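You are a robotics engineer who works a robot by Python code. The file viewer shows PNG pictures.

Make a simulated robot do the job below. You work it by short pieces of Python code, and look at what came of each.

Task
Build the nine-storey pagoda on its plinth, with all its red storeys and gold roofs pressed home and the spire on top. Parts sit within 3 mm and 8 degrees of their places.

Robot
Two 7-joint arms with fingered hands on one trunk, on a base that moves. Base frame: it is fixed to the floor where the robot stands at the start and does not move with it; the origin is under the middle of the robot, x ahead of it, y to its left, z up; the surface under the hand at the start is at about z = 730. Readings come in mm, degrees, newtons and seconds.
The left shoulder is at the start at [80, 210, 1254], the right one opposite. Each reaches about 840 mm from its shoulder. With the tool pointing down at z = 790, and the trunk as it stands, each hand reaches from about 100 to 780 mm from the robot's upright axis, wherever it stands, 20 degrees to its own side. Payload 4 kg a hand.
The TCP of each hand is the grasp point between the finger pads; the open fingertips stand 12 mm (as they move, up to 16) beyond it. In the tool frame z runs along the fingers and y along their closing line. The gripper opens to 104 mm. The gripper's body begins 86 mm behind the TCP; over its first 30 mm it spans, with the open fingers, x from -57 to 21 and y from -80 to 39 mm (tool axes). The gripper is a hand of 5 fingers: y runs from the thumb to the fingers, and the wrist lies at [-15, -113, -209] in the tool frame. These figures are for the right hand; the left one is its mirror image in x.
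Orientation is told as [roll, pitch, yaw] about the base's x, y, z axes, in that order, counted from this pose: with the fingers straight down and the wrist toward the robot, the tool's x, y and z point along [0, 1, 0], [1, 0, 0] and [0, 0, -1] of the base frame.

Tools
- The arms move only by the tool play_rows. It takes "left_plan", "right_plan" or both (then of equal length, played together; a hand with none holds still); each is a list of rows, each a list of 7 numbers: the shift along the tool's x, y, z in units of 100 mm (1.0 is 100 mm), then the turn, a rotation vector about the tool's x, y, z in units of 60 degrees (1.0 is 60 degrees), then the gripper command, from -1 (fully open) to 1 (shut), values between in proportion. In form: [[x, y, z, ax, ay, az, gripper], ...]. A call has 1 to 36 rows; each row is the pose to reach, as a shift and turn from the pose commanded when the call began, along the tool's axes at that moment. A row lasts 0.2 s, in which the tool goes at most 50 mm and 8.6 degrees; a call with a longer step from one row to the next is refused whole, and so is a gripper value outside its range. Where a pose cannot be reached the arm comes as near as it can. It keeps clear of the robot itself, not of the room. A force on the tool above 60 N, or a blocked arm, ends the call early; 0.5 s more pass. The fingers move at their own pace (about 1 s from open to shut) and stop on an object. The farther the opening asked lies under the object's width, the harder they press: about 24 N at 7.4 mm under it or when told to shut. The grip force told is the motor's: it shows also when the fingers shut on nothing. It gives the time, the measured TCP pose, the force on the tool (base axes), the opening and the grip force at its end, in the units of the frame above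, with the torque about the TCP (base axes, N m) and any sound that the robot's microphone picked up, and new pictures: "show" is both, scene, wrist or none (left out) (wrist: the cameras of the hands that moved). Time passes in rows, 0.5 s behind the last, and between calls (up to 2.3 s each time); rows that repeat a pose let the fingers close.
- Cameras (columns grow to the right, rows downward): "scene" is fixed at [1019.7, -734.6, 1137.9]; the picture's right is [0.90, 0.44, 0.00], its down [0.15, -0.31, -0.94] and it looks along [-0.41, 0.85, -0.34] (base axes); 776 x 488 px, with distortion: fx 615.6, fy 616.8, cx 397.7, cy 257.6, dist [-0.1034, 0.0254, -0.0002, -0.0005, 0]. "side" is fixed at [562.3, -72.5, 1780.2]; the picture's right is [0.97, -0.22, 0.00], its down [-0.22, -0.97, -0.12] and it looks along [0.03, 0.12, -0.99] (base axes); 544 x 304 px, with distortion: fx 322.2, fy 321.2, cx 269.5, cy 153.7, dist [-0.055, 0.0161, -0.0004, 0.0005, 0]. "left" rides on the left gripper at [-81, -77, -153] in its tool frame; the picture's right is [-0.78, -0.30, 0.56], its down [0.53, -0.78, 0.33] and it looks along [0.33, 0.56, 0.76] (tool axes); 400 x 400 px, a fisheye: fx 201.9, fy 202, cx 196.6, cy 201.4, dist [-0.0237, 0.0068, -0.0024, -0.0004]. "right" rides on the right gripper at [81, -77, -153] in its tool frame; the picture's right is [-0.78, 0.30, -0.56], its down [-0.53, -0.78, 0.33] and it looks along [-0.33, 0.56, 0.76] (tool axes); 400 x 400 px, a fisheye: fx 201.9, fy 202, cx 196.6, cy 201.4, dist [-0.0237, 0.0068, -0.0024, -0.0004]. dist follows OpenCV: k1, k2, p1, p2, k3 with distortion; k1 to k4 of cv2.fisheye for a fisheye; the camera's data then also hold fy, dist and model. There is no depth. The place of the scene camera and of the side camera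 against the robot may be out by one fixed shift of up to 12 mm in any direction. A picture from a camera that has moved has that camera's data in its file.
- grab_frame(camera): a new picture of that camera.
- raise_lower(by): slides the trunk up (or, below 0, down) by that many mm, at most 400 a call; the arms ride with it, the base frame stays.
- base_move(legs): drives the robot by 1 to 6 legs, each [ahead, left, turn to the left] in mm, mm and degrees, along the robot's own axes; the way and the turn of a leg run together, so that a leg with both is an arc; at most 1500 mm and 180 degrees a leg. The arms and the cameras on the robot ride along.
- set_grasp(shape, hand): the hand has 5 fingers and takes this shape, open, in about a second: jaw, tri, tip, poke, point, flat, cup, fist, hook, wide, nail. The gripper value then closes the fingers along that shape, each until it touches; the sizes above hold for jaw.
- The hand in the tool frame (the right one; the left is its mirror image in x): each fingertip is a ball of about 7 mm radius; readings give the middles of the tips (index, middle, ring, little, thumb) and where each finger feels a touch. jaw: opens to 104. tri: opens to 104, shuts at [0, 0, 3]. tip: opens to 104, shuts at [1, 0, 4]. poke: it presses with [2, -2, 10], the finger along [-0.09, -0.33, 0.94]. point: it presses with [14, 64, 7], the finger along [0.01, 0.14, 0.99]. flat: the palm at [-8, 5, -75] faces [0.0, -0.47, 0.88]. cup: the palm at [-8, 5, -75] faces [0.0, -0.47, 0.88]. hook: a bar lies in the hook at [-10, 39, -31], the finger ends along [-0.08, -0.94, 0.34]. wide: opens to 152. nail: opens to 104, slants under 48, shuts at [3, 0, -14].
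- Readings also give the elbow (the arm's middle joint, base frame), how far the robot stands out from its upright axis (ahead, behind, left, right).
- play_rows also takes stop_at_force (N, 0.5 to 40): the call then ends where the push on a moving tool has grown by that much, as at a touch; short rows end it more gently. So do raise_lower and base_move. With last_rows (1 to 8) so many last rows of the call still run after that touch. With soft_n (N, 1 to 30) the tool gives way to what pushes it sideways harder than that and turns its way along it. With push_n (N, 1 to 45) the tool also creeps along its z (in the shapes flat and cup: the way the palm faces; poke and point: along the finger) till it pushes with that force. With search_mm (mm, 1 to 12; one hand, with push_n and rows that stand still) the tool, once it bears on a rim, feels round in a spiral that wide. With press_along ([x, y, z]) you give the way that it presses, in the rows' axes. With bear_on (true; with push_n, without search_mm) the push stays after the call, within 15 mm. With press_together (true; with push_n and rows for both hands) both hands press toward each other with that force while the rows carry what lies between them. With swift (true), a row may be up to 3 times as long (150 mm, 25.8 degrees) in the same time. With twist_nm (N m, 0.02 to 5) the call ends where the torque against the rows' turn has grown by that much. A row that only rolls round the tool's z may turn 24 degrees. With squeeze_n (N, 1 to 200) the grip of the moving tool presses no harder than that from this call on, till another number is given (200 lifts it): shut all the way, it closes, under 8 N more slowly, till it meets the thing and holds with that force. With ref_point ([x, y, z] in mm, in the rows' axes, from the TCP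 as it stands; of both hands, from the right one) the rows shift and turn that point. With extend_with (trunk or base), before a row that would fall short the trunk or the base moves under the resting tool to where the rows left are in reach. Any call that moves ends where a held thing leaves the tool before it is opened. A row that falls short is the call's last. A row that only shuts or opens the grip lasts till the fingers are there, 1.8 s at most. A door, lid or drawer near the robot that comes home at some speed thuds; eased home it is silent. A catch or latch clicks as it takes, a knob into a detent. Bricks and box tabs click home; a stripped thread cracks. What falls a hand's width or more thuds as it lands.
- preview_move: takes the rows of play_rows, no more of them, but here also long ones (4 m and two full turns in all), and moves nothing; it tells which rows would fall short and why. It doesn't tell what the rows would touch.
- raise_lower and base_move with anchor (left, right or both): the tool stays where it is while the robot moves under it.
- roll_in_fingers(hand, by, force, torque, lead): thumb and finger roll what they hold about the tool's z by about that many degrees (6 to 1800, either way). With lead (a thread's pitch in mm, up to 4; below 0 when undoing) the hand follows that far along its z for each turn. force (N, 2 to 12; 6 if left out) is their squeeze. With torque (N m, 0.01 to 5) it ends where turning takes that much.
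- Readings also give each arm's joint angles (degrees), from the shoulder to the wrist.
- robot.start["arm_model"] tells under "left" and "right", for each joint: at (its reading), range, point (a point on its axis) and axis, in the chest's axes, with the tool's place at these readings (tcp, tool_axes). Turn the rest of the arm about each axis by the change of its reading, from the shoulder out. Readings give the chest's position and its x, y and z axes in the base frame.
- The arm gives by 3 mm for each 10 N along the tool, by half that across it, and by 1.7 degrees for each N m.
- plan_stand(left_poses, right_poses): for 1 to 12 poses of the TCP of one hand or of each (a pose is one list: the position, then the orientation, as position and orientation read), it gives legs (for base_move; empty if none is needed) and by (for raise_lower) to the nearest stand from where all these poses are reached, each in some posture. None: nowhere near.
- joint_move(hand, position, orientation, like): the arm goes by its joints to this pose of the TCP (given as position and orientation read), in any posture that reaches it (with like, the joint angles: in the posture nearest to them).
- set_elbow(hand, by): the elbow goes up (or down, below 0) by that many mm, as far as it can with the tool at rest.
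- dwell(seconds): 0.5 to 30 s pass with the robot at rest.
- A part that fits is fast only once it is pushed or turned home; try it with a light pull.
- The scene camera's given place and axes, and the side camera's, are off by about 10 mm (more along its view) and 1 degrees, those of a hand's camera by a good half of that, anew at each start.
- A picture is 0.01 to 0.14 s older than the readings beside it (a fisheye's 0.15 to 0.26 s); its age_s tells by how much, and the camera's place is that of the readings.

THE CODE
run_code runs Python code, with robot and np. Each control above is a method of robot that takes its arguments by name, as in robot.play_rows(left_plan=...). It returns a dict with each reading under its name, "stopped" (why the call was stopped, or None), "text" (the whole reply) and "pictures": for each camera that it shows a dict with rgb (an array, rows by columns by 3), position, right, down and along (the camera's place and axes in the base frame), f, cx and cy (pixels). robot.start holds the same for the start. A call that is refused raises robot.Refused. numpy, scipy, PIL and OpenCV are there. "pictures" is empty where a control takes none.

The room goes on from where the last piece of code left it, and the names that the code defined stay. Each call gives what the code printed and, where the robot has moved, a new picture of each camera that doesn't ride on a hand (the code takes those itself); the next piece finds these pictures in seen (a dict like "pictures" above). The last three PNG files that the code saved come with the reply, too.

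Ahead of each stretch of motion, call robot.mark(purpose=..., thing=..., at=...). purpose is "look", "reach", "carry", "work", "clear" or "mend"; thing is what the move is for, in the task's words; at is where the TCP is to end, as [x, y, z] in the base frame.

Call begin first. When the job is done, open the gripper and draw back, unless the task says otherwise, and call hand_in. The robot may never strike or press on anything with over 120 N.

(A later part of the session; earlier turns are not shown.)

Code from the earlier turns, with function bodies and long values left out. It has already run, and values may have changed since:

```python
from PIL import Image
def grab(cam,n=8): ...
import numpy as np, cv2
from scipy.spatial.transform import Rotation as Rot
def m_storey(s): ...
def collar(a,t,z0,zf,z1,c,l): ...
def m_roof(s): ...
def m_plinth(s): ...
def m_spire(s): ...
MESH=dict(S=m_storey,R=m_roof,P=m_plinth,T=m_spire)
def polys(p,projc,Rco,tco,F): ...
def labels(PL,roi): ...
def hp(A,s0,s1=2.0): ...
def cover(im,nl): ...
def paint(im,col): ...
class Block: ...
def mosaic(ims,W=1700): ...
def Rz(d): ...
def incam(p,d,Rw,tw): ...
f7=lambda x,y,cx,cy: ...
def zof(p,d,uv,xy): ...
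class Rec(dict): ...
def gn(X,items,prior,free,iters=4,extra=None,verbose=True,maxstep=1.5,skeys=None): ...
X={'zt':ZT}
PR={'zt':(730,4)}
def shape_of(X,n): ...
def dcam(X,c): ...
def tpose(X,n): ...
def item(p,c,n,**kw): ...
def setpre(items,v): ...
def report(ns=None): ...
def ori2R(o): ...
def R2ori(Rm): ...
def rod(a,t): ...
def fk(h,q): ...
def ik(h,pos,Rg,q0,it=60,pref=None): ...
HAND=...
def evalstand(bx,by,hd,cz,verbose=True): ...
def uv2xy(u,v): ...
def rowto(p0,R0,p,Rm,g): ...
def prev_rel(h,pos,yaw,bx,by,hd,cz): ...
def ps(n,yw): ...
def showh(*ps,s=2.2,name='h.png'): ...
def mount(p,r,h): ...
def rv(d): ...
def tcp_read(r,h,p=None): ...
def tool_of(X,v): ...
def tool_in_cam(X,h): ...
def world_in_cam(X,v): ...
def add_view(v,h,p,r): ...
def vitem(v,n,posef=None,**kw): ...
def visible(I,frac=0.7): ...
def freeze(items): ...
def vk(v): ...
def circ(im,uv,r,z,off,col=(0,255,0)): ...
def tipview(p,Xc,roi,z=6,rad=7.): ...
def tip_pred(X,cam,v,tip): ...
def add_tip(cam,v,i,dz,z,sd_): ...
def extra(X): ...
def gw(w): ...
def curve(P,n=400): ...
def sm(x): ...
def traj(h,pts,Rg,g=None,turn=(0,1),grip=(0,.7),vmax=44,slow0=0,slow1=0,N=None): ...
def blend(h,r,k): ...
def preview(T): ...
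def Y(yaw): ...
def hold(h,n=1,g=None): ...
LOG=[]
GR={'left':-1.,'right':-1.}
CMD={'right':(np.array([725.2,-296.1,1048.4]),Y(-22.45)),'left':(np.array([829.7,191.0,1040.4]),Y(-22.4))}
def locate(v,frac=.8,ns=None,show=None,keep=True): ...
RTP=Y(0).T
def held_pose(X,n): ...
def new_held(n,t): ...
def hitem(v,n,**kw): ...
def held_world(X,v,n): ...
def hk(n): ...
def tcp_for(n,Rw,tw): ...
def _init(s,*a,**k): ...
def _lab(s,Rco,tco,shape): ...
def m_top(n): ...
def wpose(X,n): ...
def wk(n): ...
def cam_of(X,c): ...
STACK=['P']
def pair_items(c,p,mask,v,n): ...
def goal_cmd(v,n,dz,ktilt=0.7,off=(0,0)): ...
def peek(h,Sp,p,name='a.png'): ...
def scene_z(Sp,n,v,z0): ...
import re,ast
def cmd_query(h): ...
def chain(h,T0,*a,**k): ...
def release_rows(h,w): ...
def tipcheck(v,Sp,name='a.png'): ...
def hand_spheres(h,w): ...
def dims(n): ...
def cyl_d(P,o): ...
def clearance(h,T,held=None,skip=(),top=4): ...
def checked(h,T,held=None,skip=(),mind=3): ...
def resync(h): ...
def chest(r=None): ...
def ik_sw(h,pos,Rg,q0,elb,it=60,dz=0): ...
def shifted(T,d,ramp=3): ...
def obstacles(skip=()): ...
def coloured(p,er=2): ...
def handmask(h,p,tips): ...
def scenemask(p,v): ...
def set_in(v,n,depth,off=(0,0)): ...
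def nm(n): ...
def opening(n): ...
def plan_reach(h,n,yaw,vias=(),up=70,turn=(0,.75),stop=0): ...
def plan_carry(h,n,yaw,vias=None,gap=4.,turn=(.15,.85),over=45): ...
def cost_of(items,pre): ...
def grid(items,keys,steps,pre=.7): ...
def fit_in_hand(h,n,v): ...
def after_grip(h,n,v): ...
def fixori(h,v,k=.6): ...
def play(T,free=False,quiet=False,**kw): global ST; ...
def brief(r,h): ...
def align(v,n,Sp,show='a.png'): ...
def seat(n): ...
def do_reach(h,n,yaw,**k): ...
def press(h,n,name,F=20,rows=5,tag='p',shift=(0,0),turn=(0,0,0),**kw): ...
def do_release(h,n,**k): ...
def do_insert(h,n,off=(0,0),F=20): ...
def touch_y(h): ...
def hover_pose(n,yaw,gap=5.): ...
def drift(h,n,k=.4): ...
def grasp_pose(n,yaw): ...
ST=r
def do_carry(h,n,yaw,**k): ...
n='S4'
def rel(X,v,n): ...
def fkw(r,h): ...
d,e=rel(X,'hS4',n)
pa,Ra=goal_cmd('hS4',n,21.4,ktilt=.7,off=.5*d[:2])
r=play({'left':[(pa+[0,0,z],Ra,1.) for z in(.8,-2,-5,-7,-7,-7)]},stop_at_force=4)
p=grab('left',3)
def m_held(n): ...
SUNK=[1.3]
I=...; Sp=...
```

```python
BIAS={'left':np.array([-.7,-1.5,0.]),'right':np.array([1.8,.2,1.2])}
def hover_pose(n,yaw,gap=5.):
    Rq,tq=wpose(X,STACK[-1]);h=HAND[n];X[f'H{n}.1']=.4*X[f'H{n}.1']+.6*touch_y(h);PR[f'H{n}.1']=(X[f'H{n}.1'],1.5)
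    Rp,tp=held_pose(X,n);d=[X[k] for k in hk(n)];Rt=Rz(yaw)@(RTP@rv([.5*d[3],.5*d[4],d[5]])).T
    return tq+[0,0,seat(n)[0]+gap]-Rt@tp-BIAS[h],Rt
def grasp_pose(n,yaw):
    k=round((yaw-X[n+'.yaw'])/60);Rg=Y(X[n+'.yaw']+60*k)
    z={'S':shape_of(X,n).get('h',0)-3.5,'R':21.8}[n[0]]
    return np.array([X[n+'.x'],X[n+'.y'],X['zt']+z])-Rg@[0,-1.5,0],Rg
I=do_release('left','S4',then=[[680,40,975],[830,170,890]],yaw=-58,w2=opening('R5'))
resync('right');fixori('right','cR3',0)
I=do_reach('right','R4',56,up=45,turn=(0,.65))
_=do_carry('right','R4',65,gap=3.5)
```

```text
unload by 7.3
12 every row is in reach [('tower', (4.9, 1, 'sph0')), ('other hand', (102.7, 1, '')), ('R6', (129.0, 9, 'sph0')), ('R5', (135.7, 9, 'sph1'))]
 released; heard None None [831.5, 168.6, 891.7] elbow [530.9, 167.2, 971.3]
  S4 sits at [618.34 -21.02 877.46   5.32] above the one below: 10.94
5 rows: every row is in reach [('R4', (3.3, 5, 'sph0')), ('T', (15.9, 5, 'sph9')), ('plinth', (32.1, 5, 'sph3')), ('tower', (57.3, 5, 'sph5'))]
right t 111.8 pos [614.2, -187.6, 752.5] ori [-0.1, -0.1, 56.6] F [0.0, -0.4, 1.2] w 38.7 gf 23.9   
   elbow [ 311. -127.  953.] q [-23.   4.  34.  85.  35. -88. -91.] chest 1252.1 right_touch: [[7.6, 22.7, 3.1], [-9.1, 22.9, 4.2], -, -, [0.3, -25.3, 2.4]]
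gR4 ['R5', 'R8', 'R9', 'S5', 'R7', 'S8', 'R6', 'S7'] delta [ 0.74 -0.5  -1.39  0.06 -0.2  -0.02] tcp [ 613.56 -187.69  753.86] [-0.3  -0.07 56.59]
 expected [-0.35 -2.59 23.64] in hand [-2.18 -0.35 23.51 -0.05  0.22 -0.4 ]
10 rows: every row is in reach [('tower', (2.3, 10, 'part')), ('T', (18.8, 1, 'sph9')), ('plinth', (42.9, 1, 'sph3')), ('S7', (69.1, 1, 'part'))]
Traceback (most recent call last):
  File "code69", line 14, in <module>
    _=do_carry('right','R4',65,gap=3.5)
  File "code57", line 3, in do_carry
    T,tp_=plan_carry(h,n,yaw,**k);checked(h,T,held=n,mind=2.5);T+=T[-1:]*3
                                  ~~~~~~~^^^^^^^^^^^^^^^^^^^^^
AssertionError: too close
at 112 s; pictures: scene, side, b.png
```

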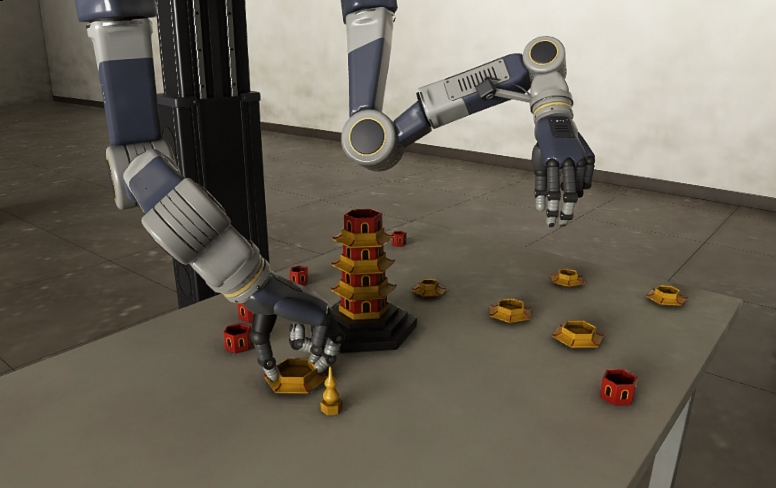

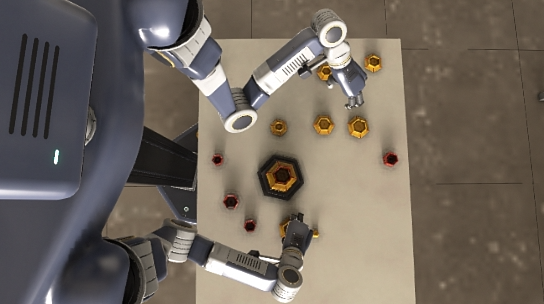

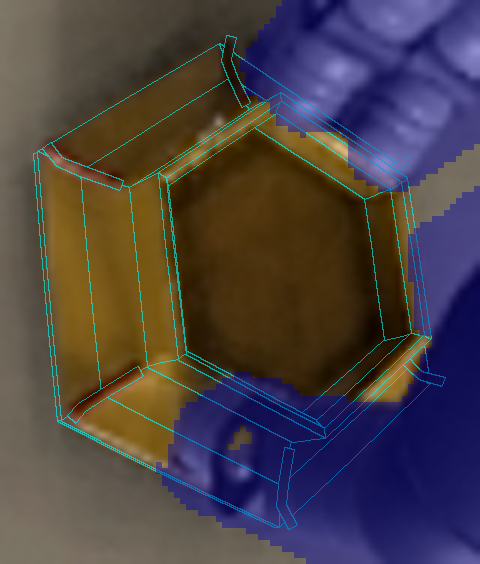

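```python
def do_carry(h,n,yaw,**k):
    T,tp_=plan_carry(h,n,yaw,**k);checked(h,T,held=n,mind=2);c=clearance(h,T[:-2],n);print('  on the way',c[:2]);assert c[0][1][0]>9
    T+=T[-1:]*3
    robot.mark(purpose='carry',thing=nm(n),at=(tp_-[0,0,4+seat(n)[0]-seat(n)[1]]).round(1).tolist())
    r=play({h:T});p=grab(h,3);add_view('h'+n,h,p,r);Sp=grab('scene',3)
    return align('h'+n,n,Sp)
_=do_carry('right','R4',65,gap=4.2)
```

```text
10 rows: every row is in reach [('tower', (3.0, 10, 'part')), ('T', (18.8, 1, 'sph9')), ('plinth', (42.9, 1, 'sph3')), ('S7', (69.0, 1, 'part'))]
  on the way [('T', (18.8, 1, 'sph9')), ('tower', (30.2, 8, 'part'))]
right t 114.8 pos [617.6, -16.4, 934.0] ori [0.4, 0.2, 64.9] F [0.8, 0.5, -0.4] w 38.3 gf 24.7   
   elbow [ 348. -146.  956.] q [ -14.   12.  -12.  113.   35. -102.  -46.] chest 1252.8 right_touch: [[8.1, 22.8, 3.8], [-8.5, 23.1, 4.2], -, -, [-1.3, -25.5, 3.4]]
hR4 ['S9', 'R8', 'R9', 'S5', 'S8', 'S7'] delta [ 0.47 -0.36 -1.25 -0.02 -0.17 -0.01] tcp [617.16 -17.   935.08] [ 0.25  0.12 64.88]
  pre 1.3 [ 0.78  2.34 34.2 ] [-1.37  0.47 -0.43]
  pre 0.6 [ 0.77  2.72 34.26] [-1.27  0.06 -0.27]
  pre 0 [ 0.63  3.   33.93] [-1.13 -0.23 -0.13]
 held [-2.64 -0.36 23.49 -0.87  0.76  0.04] sd [0.12 0.13 0.23 0.23 0.21 0.16] 
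 tcp [616.89 -16.63 934.85] [ 0.18  0.17 64.89] cmd [615.48 -20.03 933.68] [ 0.16  0.03 65.01] top [618.41 -21.11 877.43   5.06] rim,home [29.18 26.08]
at 115 s; pictures: scene, side, a.png
```

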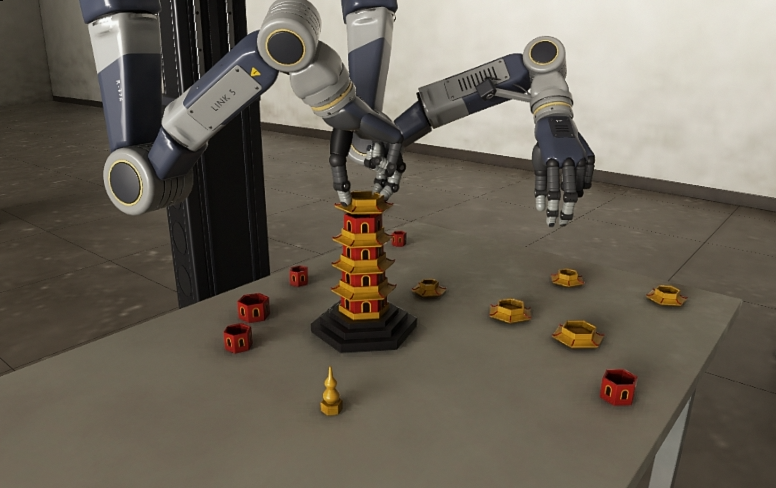

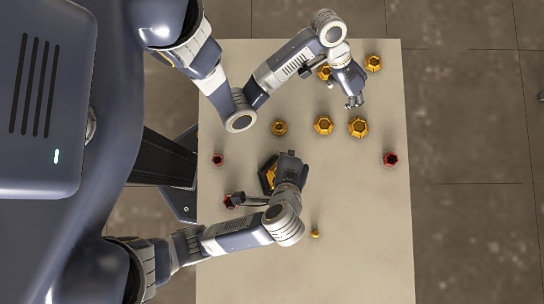

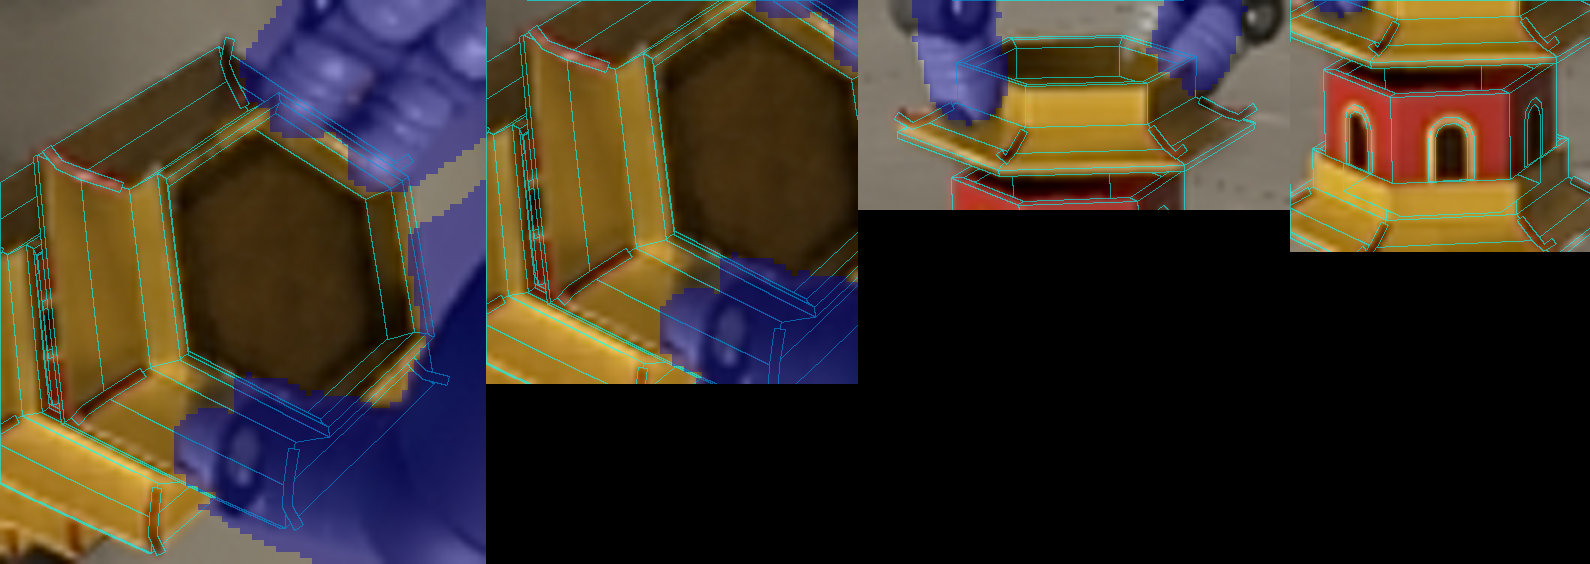

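```python
src12=r'''
def snapped(r): return 'snap' in (r.get('heard') or '')
def lower_in(h,n,v,off=(0,0),ktilt=.7):
    rim,home=seat(n);gap=rel(X,v,n)[0][2]-rim;pa,Ra=goal_cmd(v,n,rim,ktilt=ktilt,off=off)
    zs=([min(gap-.5,2.5)] if gap>1 else [max(gap,-1.5)+.5])+([0,-3.5,-3.5] if n[0]=='R' else [0,-3,-6,-6])
    return play({h:[(pa+[0,0,z],Ra,1.) for z in zs]},stop_at_force=5)
def inspect(h,n,v0,show='c.png'):
    v='s'+n+str(len(LOG));p=grab(h,3);add_view(v,h,p,ST);Sp=grab('scene',3);rim,home=seat(n)
    for k in hk(n): PR[k]=(X[k],1.2 if k[-1] in'012' else 2.)
    SUNK[0]=max(0,rim-rel(X,v,n)[0][2]) if n[0]=='S' else 0
    align(v,n,Sp,show=show);SUNK[0]=0;d,e=rel(X,v,n);print('  depth %.1f'%(rim-d[2]),'off',d[:2],'turn',e)
    return v,d,e,rim-d[2]
def finish(h,n,shift=(0,0),turn=(0,0,0),F=18,rows=None):
    rim,home=seat(n);b=wpose(X,STACK[-1])[1][2];was=snapped(LOG[-1])
    I,Sp=press(h,n,nm(n),F=F,rows=rows or (4 if was else 6),shift=shift,turn=turn,press_along=(CMD[h][1].T@[0,0,-1]).round(4).tolist());Image.fromarray(I['b'].show()).save('b.png')
    print('  snap',was or snapped(LOG[-1]),'height over home %.2f'%(X[f'W{n}.z']-b-home))
    assert (was or snapped(LOG[-1])) and X[f'W{n}.z']-b-home<1.2,'not home'
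def do_insert(h,n,off=(0,0)):
    r=lower_in(h,n,'h'+n,off);Fw=np.array(r[h+'_wrist_force'][:2]);ease=.25*Fw*(np.hypot(*Fw)>1.5)
    if snapped(r): return finish(h,n,ease)
    v,d,e,dep=inspect(h,n,'h'+n);INS[n]=(v,d,e,dep)
    if np.hypot(*e[:2])<2.5 and (np.hypot(*d[:2])<1.0 and abs(e[2])<2 or dep>3.2): return finish(h,n,ease-.6*d[:2],-.5*e)
    print('NOT PRESSED')
INS={}
'''
exec(src12)
do_insert('right','R4',off=drift('right','R4',.3))
```

```text
right t 115.9 pos [616.5, -21.3, 927.7] ori [0.8, -0.6, 65.3] F [0.8, 1.3, 1.6] w 38.3 gf 24.1   
   elbow [ 341. -148.  956.] q [ -13.   11.  -11.  112.   36. -102.  -49.] chest 1252.8 right_touch: [[8.7, 22.9, 4.4], [-8.8, 23.3, 4.7], -, -, [-1.7, -24.6, 3.0]]
sR447 ['S9', 'R8', 'R9', 'S5', 'S8', 'S7'] delta [-0.03 -0.44 -1.37 -0.1  -0.04  0.02] tcp [616.14 -21.23 929.1 ] [ 0.8  -0.68 65.27]
  pre 1.3 [ 0.06 -0.79 28.16] [-1.06  0.3   0.23]
  pre 0.6 [ 0.11 -0.79 28.46] [-1.02 -0.21  0.53]
  pre 0 [ 0.08 -0.54 28.71] [-0.96  0.27  0.63]
 held [-2.87 -0.17 23.49 -0.82  1.59  0.27] sd [0.13 0.13 0.24 0.23 0.24 0.17] 
 tcp [615.77 -20.67 929.47] [ 0.67 -0.6  65.29] cmd [615.53 -22.1  925.19] [ 0.73 -0.66 65.22] top [618.08 -21.15 877.24   4.95] rim,home [29.18 26.08]
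  depth 0.5 off [ 0.08 -0.54] turn [-0.96  0.27  0.63]
right t 117.2 pos [616.7, -19.4, 922.2] ori [0.4, -1.8, 64.9] F [1.1, 0.5, 16.8] w 38.9 gf 23.8 | HEARD snap 
   elbow [ 335. -148.  952.] q [ -13.   10.  -11.  112.   37. -100.  -50.] chest 1254.7 right_touch: [[8.4, 22.6, 3.9], [-10.9, 23.9, 6.9], -, -, [-0.5, -24.9, 2.9]]
  R4 sits at [618.35 -21.03 903.01   5.61] above the one below: 25.78
  home would be 26.08
  snap True height over home -0.31
at 117 s; pictures: scene, side, c.png, a.png, b.png
```

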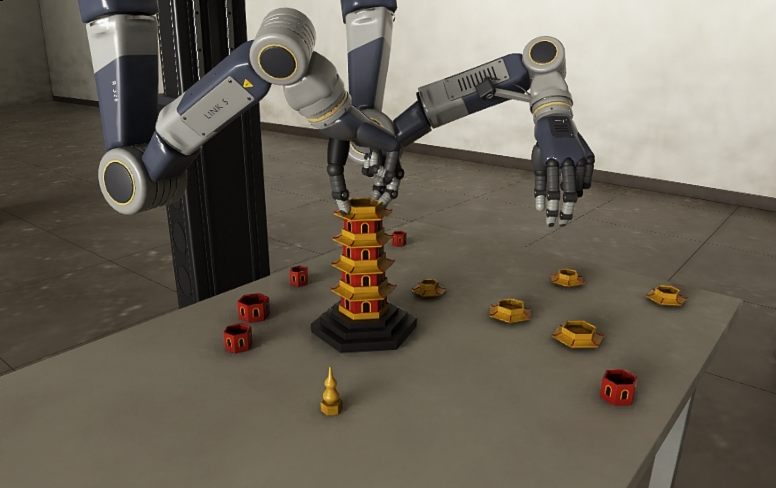

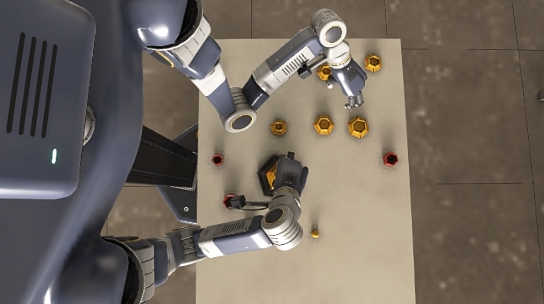

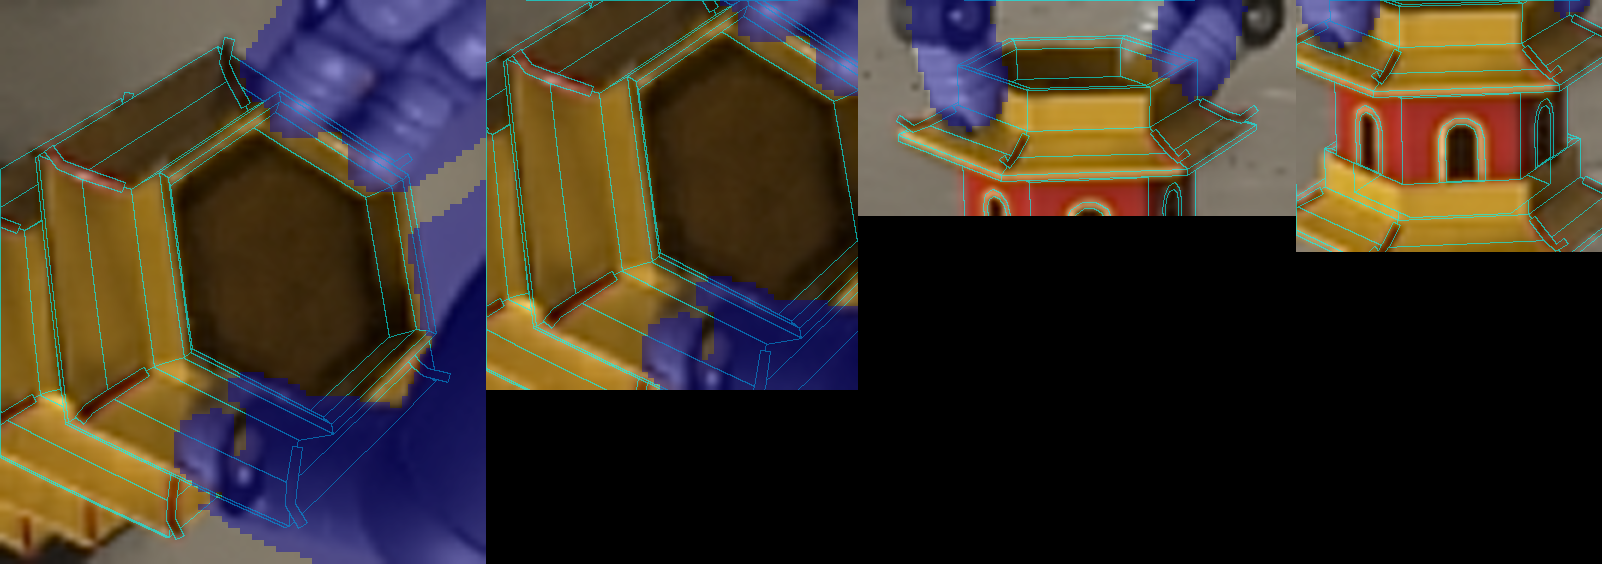

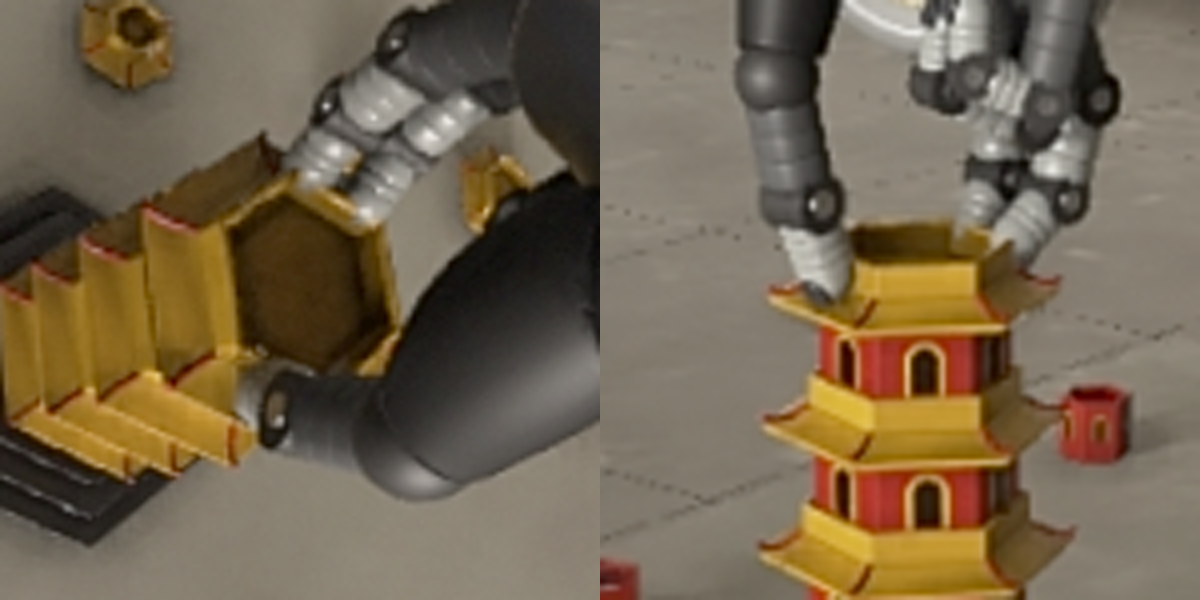

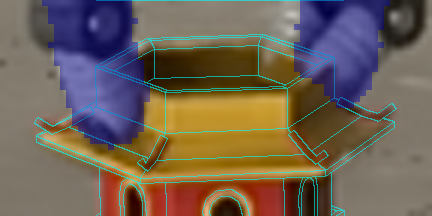

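```python
I=do_release('right','R4')
def tryplans(h,plans,held=None):
    for k,T in plans:
        print(k,len(T),[re.sub(r'.*?\(row','(',preview({h:shifted(T,d)}))[:60] for d in([0,0,0],[-12,0,10])],clearance(h,T,held)[:3])
tryplans('right',[((yw,i),plan_reach('right','S5',yw,vias=vs,up=60,turn=(0.1,.75))[0]) for yw in(78,18) for i,vs in enumerate([[[520,-55,975],[470,-70,900]],[[530,-100,970],[480,-110,880]]])])
```

```text
unload by 5.7
5 every row is in reach 
 released; heard None None [618.8, -21.1, 949.1] elbow [357.0, -148.0, 958.7]
  R4 sits at [618.37 -20.99 902.54   5.63] above the one below: 25.30
(78, 0) 10 ['every row is in reach', '( 8: joint 3 at its end (1 is at the shoulder); short by 13.'] [('S5', (6.8, 10, 'sph2')), ('tower', (17.1, 1, 'sph1')), ('S7', (43.4, 10, 'sph6'))]
(78, 1) 10 ['( 10: joint 3 at its end (1 is at the shoulder); short by 11', '( 8: joint 3 at its end (1 is at the shoulder); short by 11.'] [('S5', (6.8, 10, 'sph2')), ('tower', (16.1, 1, 'sph1')), ('S7', (43.4, 10, 'sph6'))]
(18, 0) 11 ['every row is in reach', "( 5: the arm would meet the robot's body; short by 13.0 mm a"] [('S5', (6.8, 11, 'sph2')), ('tower', (17.1, 1, 'sph1')), ('plinth', (35.3, 11, 'sph4'))]
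(18, 1) 11 ['every row is in reach', 'every row is in reach'] [('S5', (6.8, 11, 'sph2')), ('tower', (16.1, 1, 'sph1')), ('plinth', (35.3, 11, 'sph4'))]
at 119 s; pictures: scene, side
```

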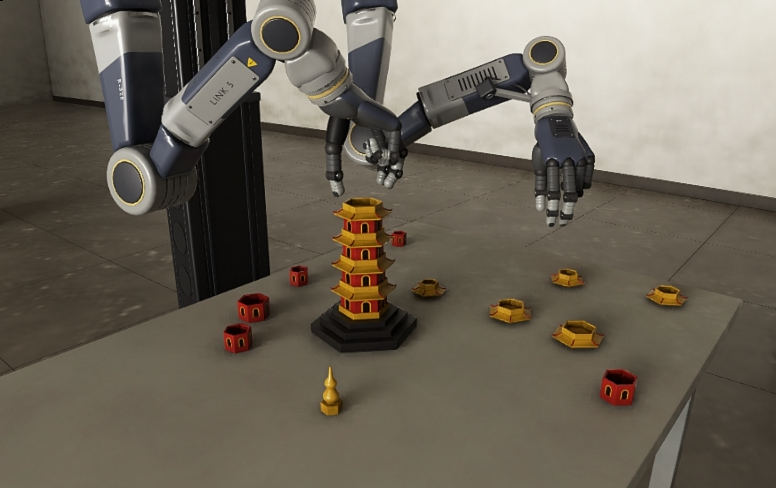

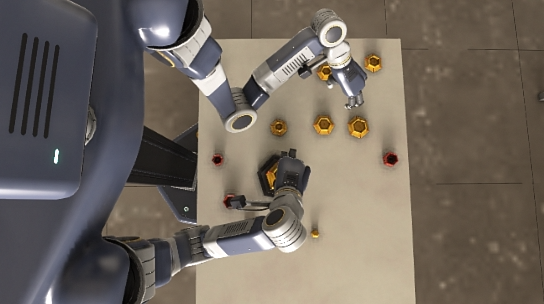

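```python
def nominal_carry(h,n,g,Rg,yaw,vias=None,over=45,turn=(.15,.85)):
    c,gr=CMD[h],GR[h];CMD[h]=(g,Rg);GR[h]=1.
    try:
        k=round((yaw-X['P.yaw'])/60);tp_=wpose(X,STACK[-1])[1]+[0,0,seat(n)[0]+4+g[2]-X['zt']]
        if vias is None:
            d=tp_-g;d[2]=0;L=np.linalg.norm(d);d/=L;vias=[g+[0,0,max(90,.55*(tp_[2]-g[2]))],tp_-d*min(.75*L,130)+[0,0,over]]
        return traj(h,[np.array(q,float) for q in vias]+[tp_+[0,0,over],tp_],Y(X['P.yaw']+60*k),turn=turn)
    finally: CMD[h]=c;GR[h]=gr
def short(t): return 'ok' if t.startswith('every') else re.sub(r'.*?\(row','(',t)[:55]
def tryboth(h,n,yaw,yaw2,cv=None,ds=([0,0,0],[-12,0,10],[8,8,-8]),**k):
    T,g,Rg=plan_reach(h,n,yaw,**k);T2=nominal_carry(h,n,g,Rg,yaw2,cv)
    print(yaw,yaw2,len(T),len(T2),[short(preview({h:shifted(T+T2,d)})) for d in ds],clearance(h,T)[1:3])
    return T,T2
vs=[[530,-100,970],[480,-110,880]]
for y2 in(5,65):
    for cv in(None,[[446,-61,850],[500,-90,960],[560,-50,1000]]):
        _=tryboth('right','S5',18,y2,cv,vias=vs,up=60,turn=(.1,.75))
```

```text
18 5 11 11 ["( 16: the arm would meet the robot's body; short by 7.0", "( 16: the arm would meet the robot's body; short by 28.", 'ok'] [('tower', (16.1, 1, 'sph1')), ('plinth', (35.3, 11, 'sph4'))]
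18 5 11 11 ["( 16: the arm would meet the robot's body; short by 13.", "( 16: the arm would meet the robot's body; short by 35.", "( 17: the arm would meet the robot's body; short by 13."] [('tower', (16.1, 1, 'sph1')), ('plinth', (35.3, 11, 'sph4'))]
18 65 11 11 ['ok', "( 16: the arm would meet the robot's body; short by 23.", 'ok'] [('tower', (16.1, 1, 'sph1')), ('plinth', (35.3, 11, 'sph4'))]
18 65 11 12 ['ok', "( 17: the arm would meet the robot's body; short by 32.", 'ok'] [('tower', (16.1, 1, 'sph1')), ('plinth', (35.3, 11, 'sph4'))]
at 119 s; pictures: scene, side
```

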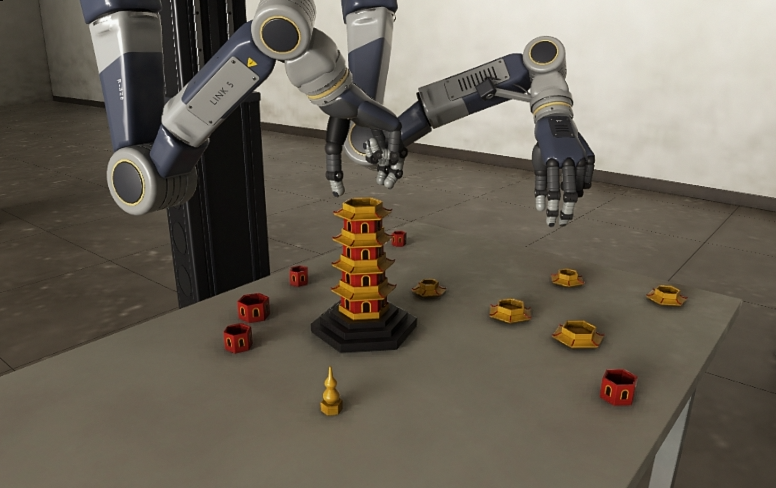

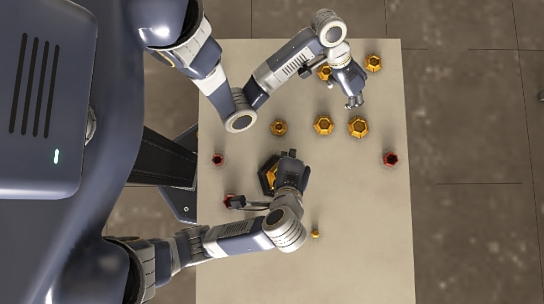

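```python
T,g,Rg=plan_reach('right','S5',18,vias=vs,up=60,turn=(.1,.75))
for cv,tn in[([[446,-61,830],[530,-140,850],[580,-120,990]],(.12,.6)),([[446,-61,830],[510,-110,850],[560,-90,1000]],(.12,.55)),([[446,-61,830],[560,-160,840],[600,-130,1000]],(.12,.7))]:
    T2=nominal_carry('right','S5',g,Rg,65,cv,turn=tn)
    c=CMD['right'];CMD['right']=(g,Rg);new_held('S5',[0,-1.5,25]);cl=clearance('right',T2[:-2],'S5',skip=['S5'])[:2];CMD['right']=c
    print(len(T2),[short(preview({'right':shifted(T+T2,d)})) for d in([0,0,0],[-12,0,10],[-20,10,15])],cl)
```

```text
13 ['ok', '( 20: joint 1 at its end (1 is at the shoulder); short ', '( 20: joint 1 at its end (1 is at the shoulder); short '] [('tower', (32.8, 11, 'part')), ('S7', (47.7, 2, 'part'))]
13 ['ok', '( 20: joint 6 at its end (1 is at the shoulder); short ', '( 20: joint 6 at its end (1 is at the shoulder); short '] [('tower', (31.2, 8, 'sph4')), ('S7', (48.9, 1, 'sph9'))]
13 ['ok', 'ok', 'ok'] [('tower', (32.1, 11, 'part')), ('S7', (43.8, 3, 'part'))]
at 119 s; pictures: scene, side
```

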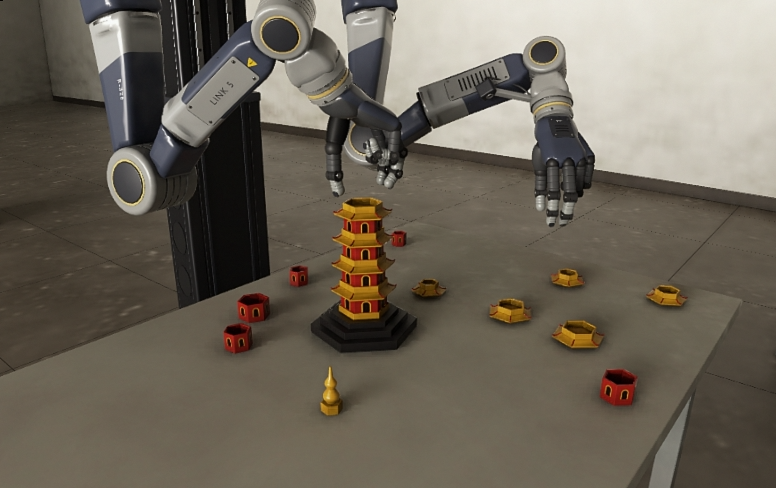

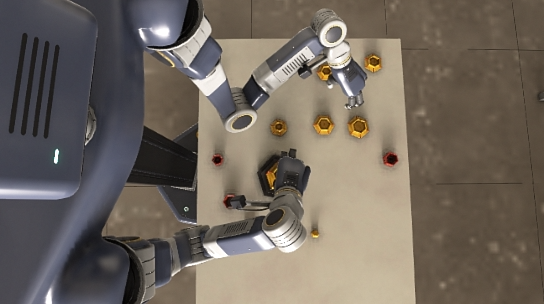

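```python
BIAS['right']=np.array([1.5,1.5,1.])
I=do_reach('right','S5',18,vias=vs,up=60,turn=(.1,.75))
_=do_carry('right','S5',65,vias=[[446,-61,830],[560,-160,840],[600,-130,1000]],turn=(.12,.7),gap=4.2)
```

```text
11 rows: every row is in reach [('S5', (6.8, 11, 'sph2')), ('tower', (16.1, 1, 'sph1')), ('plinth', (35.3, 11, 'sph4')), ('S7', (41.8, 11, 'sph9'))]
right t 124.1 pos [447.0, -63.3, 757.7] ori [-0.1, 0.1, 17.9] F [-0.6, -0.7, -0.4] w 33.3 gf 23.7   
   elbow [  81.  -31. 1083.] q [  4. -53.  -9. 115.  27. -37. -58.] chest 1251.8 right_touch: [[8.1, 19.5, 3.7], [-8.6, 19.1, 4.7], -, -, [0.3, -22.2, 3.0]]
gS5 ['R5', 'R8', 'R9', 'S6', 'R7', 'S8', 'R6'] delta [ 1.11  0.62 -0.12 -0.09  0.27 -0.01] tcp [447.31 -62.03 758.06] [ 0.18  0.01 17.91]
 expected [ 0.49 -0.93 27.85] in hand [ 0.18 -0.94 27.73 -0.37  0.25 -0.78]
13 rows: every row is in reach [('tower', (3.1, 13, 'part')), ('S7', (41.8, 3, 'part')), ('plinth', (51.0, 1, 'sph4')), ('S8', (102.1, 1, 'part'))]
  on the way [('tower', (30.0, 11, 'part')), ('S7', (41.8, 3, 'part'))]
right t 127.8 pos [616.8, -20.0, 954.7] ori [0.1, 0.0, 65.5] F [-0.1, -0.3, -1.0] w 33.0 gf 24.0   
   elbow [ 364. -178.  960.] q [   3.   17.  -31.  115.   41. -103.  -40.] chest 1253.5 right_touch: [[9.0, 20.0, 4.0], [-9.2, 19.8, 3.8], -, -, [-0.6, -21.3, 3.7]]
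hS5 ['S9', 'R8', 'R9', 'S8', 'S7'] delta [-0.64 -0.31 -1.74 -0.05 -0.1  -0.03] tcp [617.26 -20.09 956.56] [-0.01 -0.09 65.45]
  pre 1.3 [-0.82  0.55 25.08] [ 0.35 -0.41  0.2 ]
  pre 0.6 [-0.72  0.51 24.98] [ 0.21 -0.49 -0.26]
  pre 0 [-0.74  0.5  25.13] [-0.03 -0.62 -0.38]
 held [-0.83 -0.73 28.74 -0.55 -0.22 -0.47] sd [0.15 0.15 0.24 0.28 0.31 0.25] 
 tcp [617.25 -19.6  956.22] [-0.03 -0.01 65.43] cmd [617.58 -21.23 953.96] [ 0.07 -0.1  65.5 ] top [618.46 -21.11 902.34   5.34] rim,home [21.4 11.6]
at 128 s; pictures: scene, side, b.png, a.png
```

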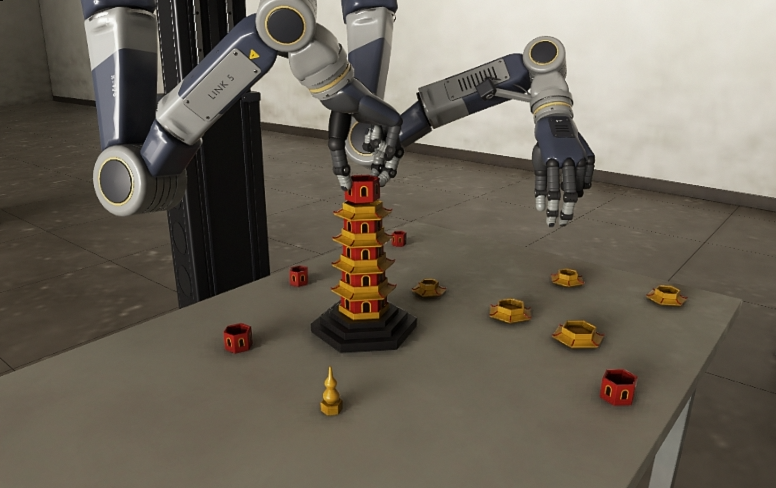

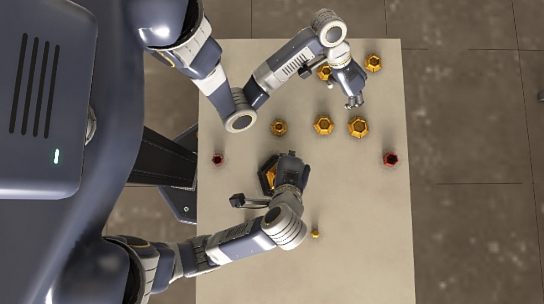

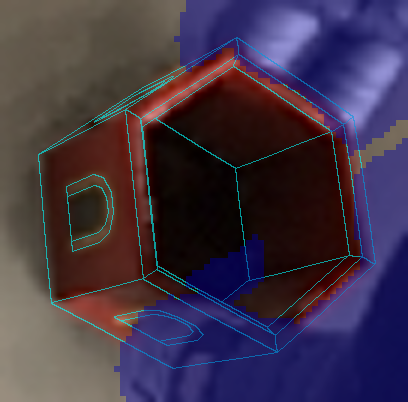

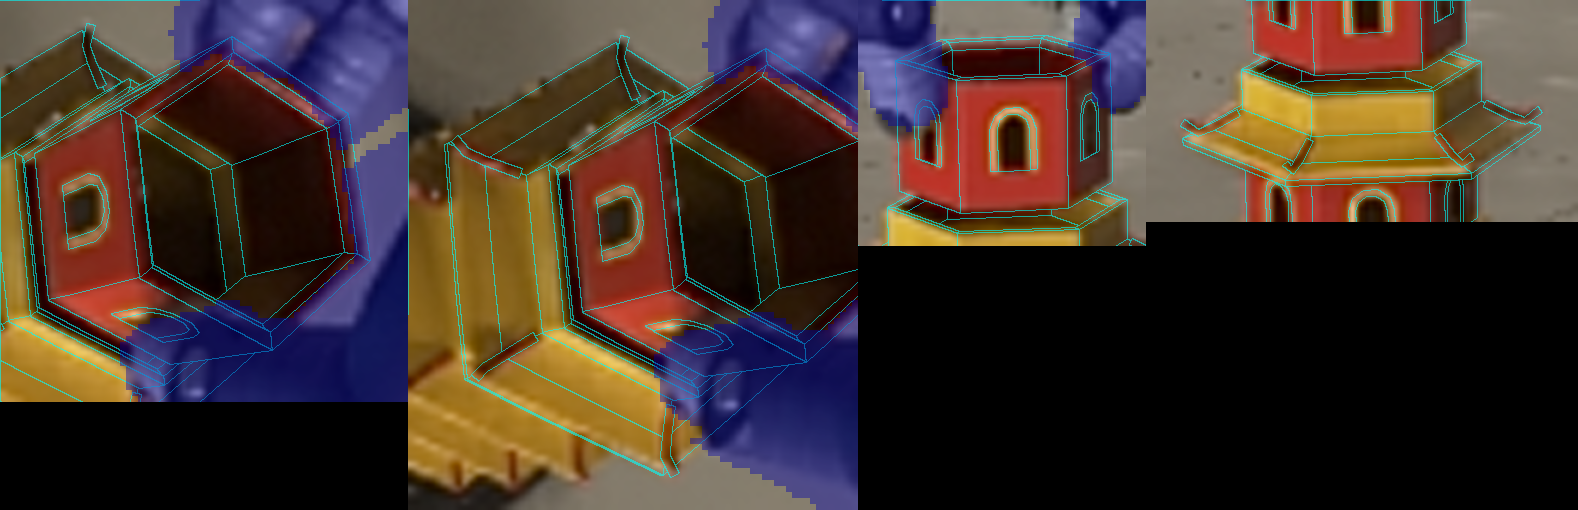

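```python
do_insert('right','S5',off=drift('right','S5',.4))
```

```text
right t 129.3 pos [618.1, -19.7, 943.1] ori [0.9, -0.1, 65.8] F [-0.3, -0.1, 0.5] w 32.6 gf 23.7   
   elbow [ 360. -174.  962.] q [   3.   16.  -31.  113.   41. -102.  -42.] chest 1253.5 right_touch: [[9.4, 20.4, 3.9], [-8.7, 19.6, 3.5], -, -, [0.2, -21.9, 3.1]]
sS552 ['S9', 'R8', 'R9', 'S8', 'S7'] delta [-0.33 -1.07 -2.25  0.02 -0.22 -0.  ] tcp [618.34 -20.8  946.09] [ 0.69 -0.04 65.8 ]
  pre 1.3 [-0.01  0.17 14.26] [0.96 0.16 0.6 ]
  pre 0.6 [-0.36  0.14 14.24] [1.02 0.73 0.72]
  pre 0 [-0.3   0.08 14.53] [0.98 0.79 0.34]
 held [-0.31 -0.58 28.87  0.38 -0.58  0.04] sd [0.18 0.15 0.25 0.31 0.35 0.27] 
 tcp [618.52 -20.56 945.95] [ 0.74  0.01 65.79] cmd [618.62 -21.03 944.5 ] [ 0.6  -0.   65.83] top [618.52 -21.15 902.55   5.49] rim,home [21.4 11.6]
  depth 6.9 off [-0.3   0.08] turn [0.98 0.79 0.34]
right t 130.6 pos [618.7, -20.0, 940.4] ori [-0.3, 0.0, 65.9] F [-0.3, 0.3, 19.2] w 32.9 gf 24.2 | HEARD snap 
   elbow [ 356. -173.  959.] q [   4.   15.  -31.  113.   40. -101.  -44.] chest 1253.5 right_touch: [[8.5, 19.8, 3.5], [-9.4, 19.3, 3.7], -, -, [0.1, -22.6, 3.1]]
  S5 sits at [618.57 -21.27 913.7    5.46] above the one below: 11.15
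  home would be 11.60
  snap True height over home -0.45
at 131 s; pictures: scene, side, c.png, a.png, b.png
```

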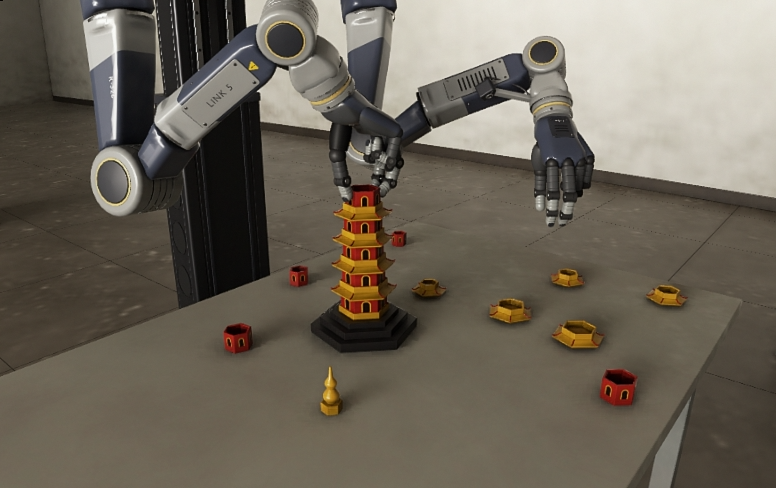

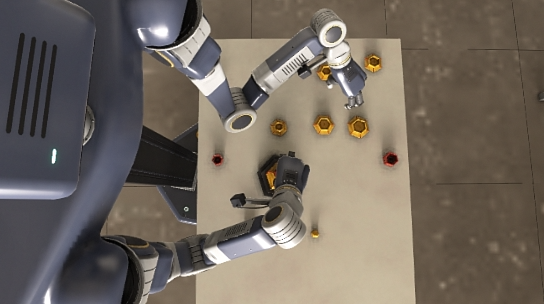

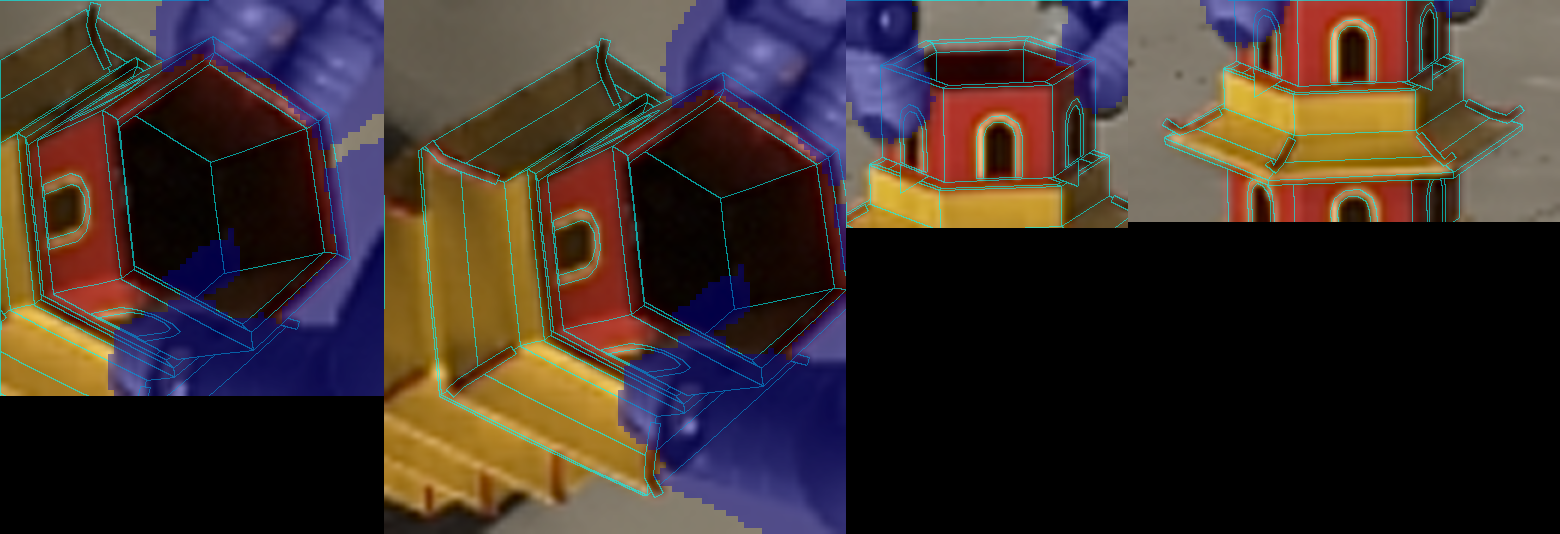

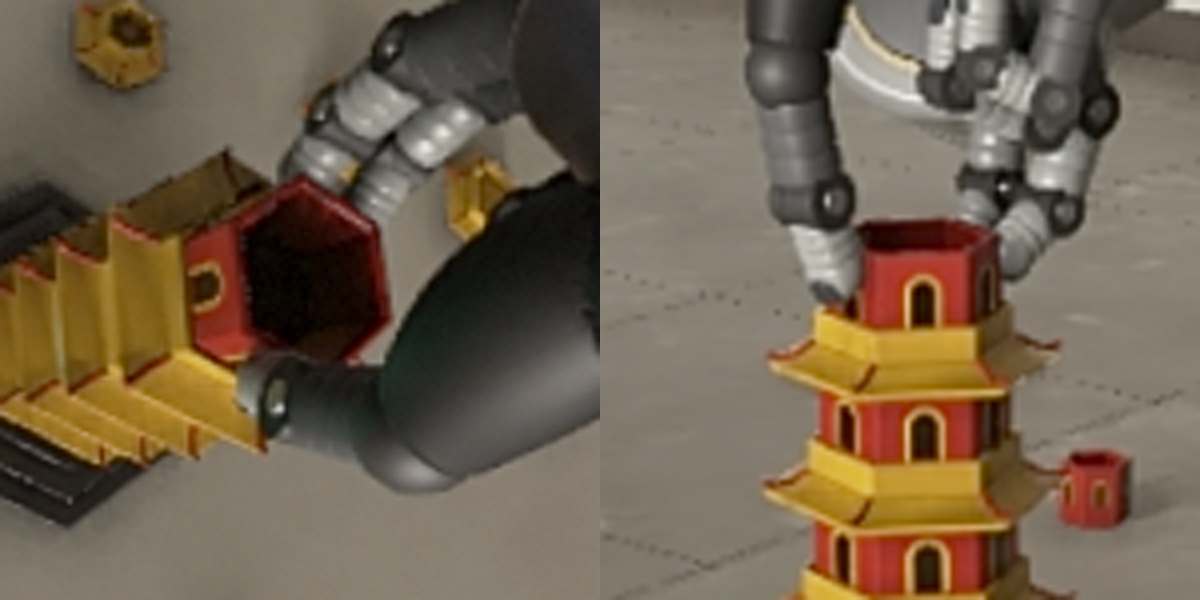

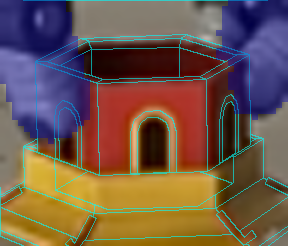

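```python
TLOG=[];_play2=play
def play(T,**kw):
    q0={h:(np.array(ST[h+'_joint angles']),CMD[h]) for h in T};r=_play2(T,**kw);TLOG.append((T,q0,r));return r
def simulate(h,T,q0=None,c0=None,pull=0.,dz=0):
    q=np.array(ST[h+'_joint angles'] if q0 is None else q0,float);c,Rc=chest();out=[];prev=c0 or CMD[h]
    for p,Rm,g in T:
        for f in(.5,1):
            pp=prev[0]+(p-prev[0])*f;RR=prev[1]@Rot.from_rotvec(Rot.from_matrix(prev[1].T@Rm).as_rotvec()*f).as_matrix()
            q,e,pts=ik_sw(h,pp,RR,q,None,6,dz)
        out.append((q.copy(),e,pts@Rc.T+c+[0,0,dz]));prev=(p,Rm)
    return out
I=do_release('right','S5',then=[[605,-110,1010],[570,-230,900]],yaw=45,w2=opening('S7'))
T,q0,r=TLOG[-1];o=simulate('right',T['right'],*q0['right']);print(o[-1][0].round(),o[-1][2][3].round(),r['right_joint angles'],r['right_elbow'])
def armclear(o):
    O=[q for q in obstacles() if q[0].startswith('tower')];best=1e9
    for q,e,P in o:
        S=np.vstack([P[1]+(P[3]-P[1])*s_ for s_ in np.linspace(0,1,8)]+[P[3]+(P[5]-P[3])*s_ for s_ in np.linspace(0,1,8)])
        best=min(best,min(cyl_d(S,ob).min() for ob in O)-65)
    return round(best)
resync('left')
for yw,y2 in[(-63,-115),(-63,-55),(-3,-55)]:
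    T,T2=tryboth('left','R5',yw,y2,up=45,turn=(0,.65));o=simulate('left',T+T2);print('  arm-tower',armclear(o),o[len(T)-1][2][3].round(),o[-1][2][3].round(),o[-1][0].round())
```

```text
unload by 6.4
10 every row is in reach [('tower', (0.8, 1, 'sph1')), ('T', (121.8, 7, 'sph1')), ('S7', (157.0, 7, 'sph0')), ('plinth', (159.7, 7, 'sph0'))]
 released; heard None None [572.0, -230.5, 899.2] elbow [309.0, -147.0, 950.9]
  S5 sits at [618.46 -21.25 913.79   5.13] above the one below: 11.25
[  33.    6.  -12.  111.   41. -110.  -71.] [ 309. -149.  954.] [31.9, 6.0, -11.5, 111.8, 41.0, -110.3, -70.6] [309.0, -147.0, 950.9]
-63 -115 7 13 ['ok', 'ok', 'ok'] [('R6', (50.1, 7, 'sph2')), ('S6', (60.9, 7, 'sph5'))]
  arm-tower 77 [576. 148. 995.] [533. 224. 963.] [  -5.   18.  -14.  115.   44. -113.  -49.]
-63 -55 7 13 ['ok', 'ok', 'ok'] [('R6', (50.1, 7, 'sph2')), ('S6', (60.9, 7, 'sph5'))]
  arm-tower 86 [576. 148. 995.] [450. 243. 954.] [-78.   5.  43. 131.  -5. -98.  -0.]
-3 -55 11 13 ['ok', 'ok', 'ok'] [('R6', (36.3, 11, 'sph2')), ('S6', (87.7, 11, 'sph3'))]
  arm-tower 54 [499. 133. 980.] [445. 240. 954.] [-86.   6.  50. 131.  -5. -97.  -1.]
at 134 s; pictures: scene, side
```

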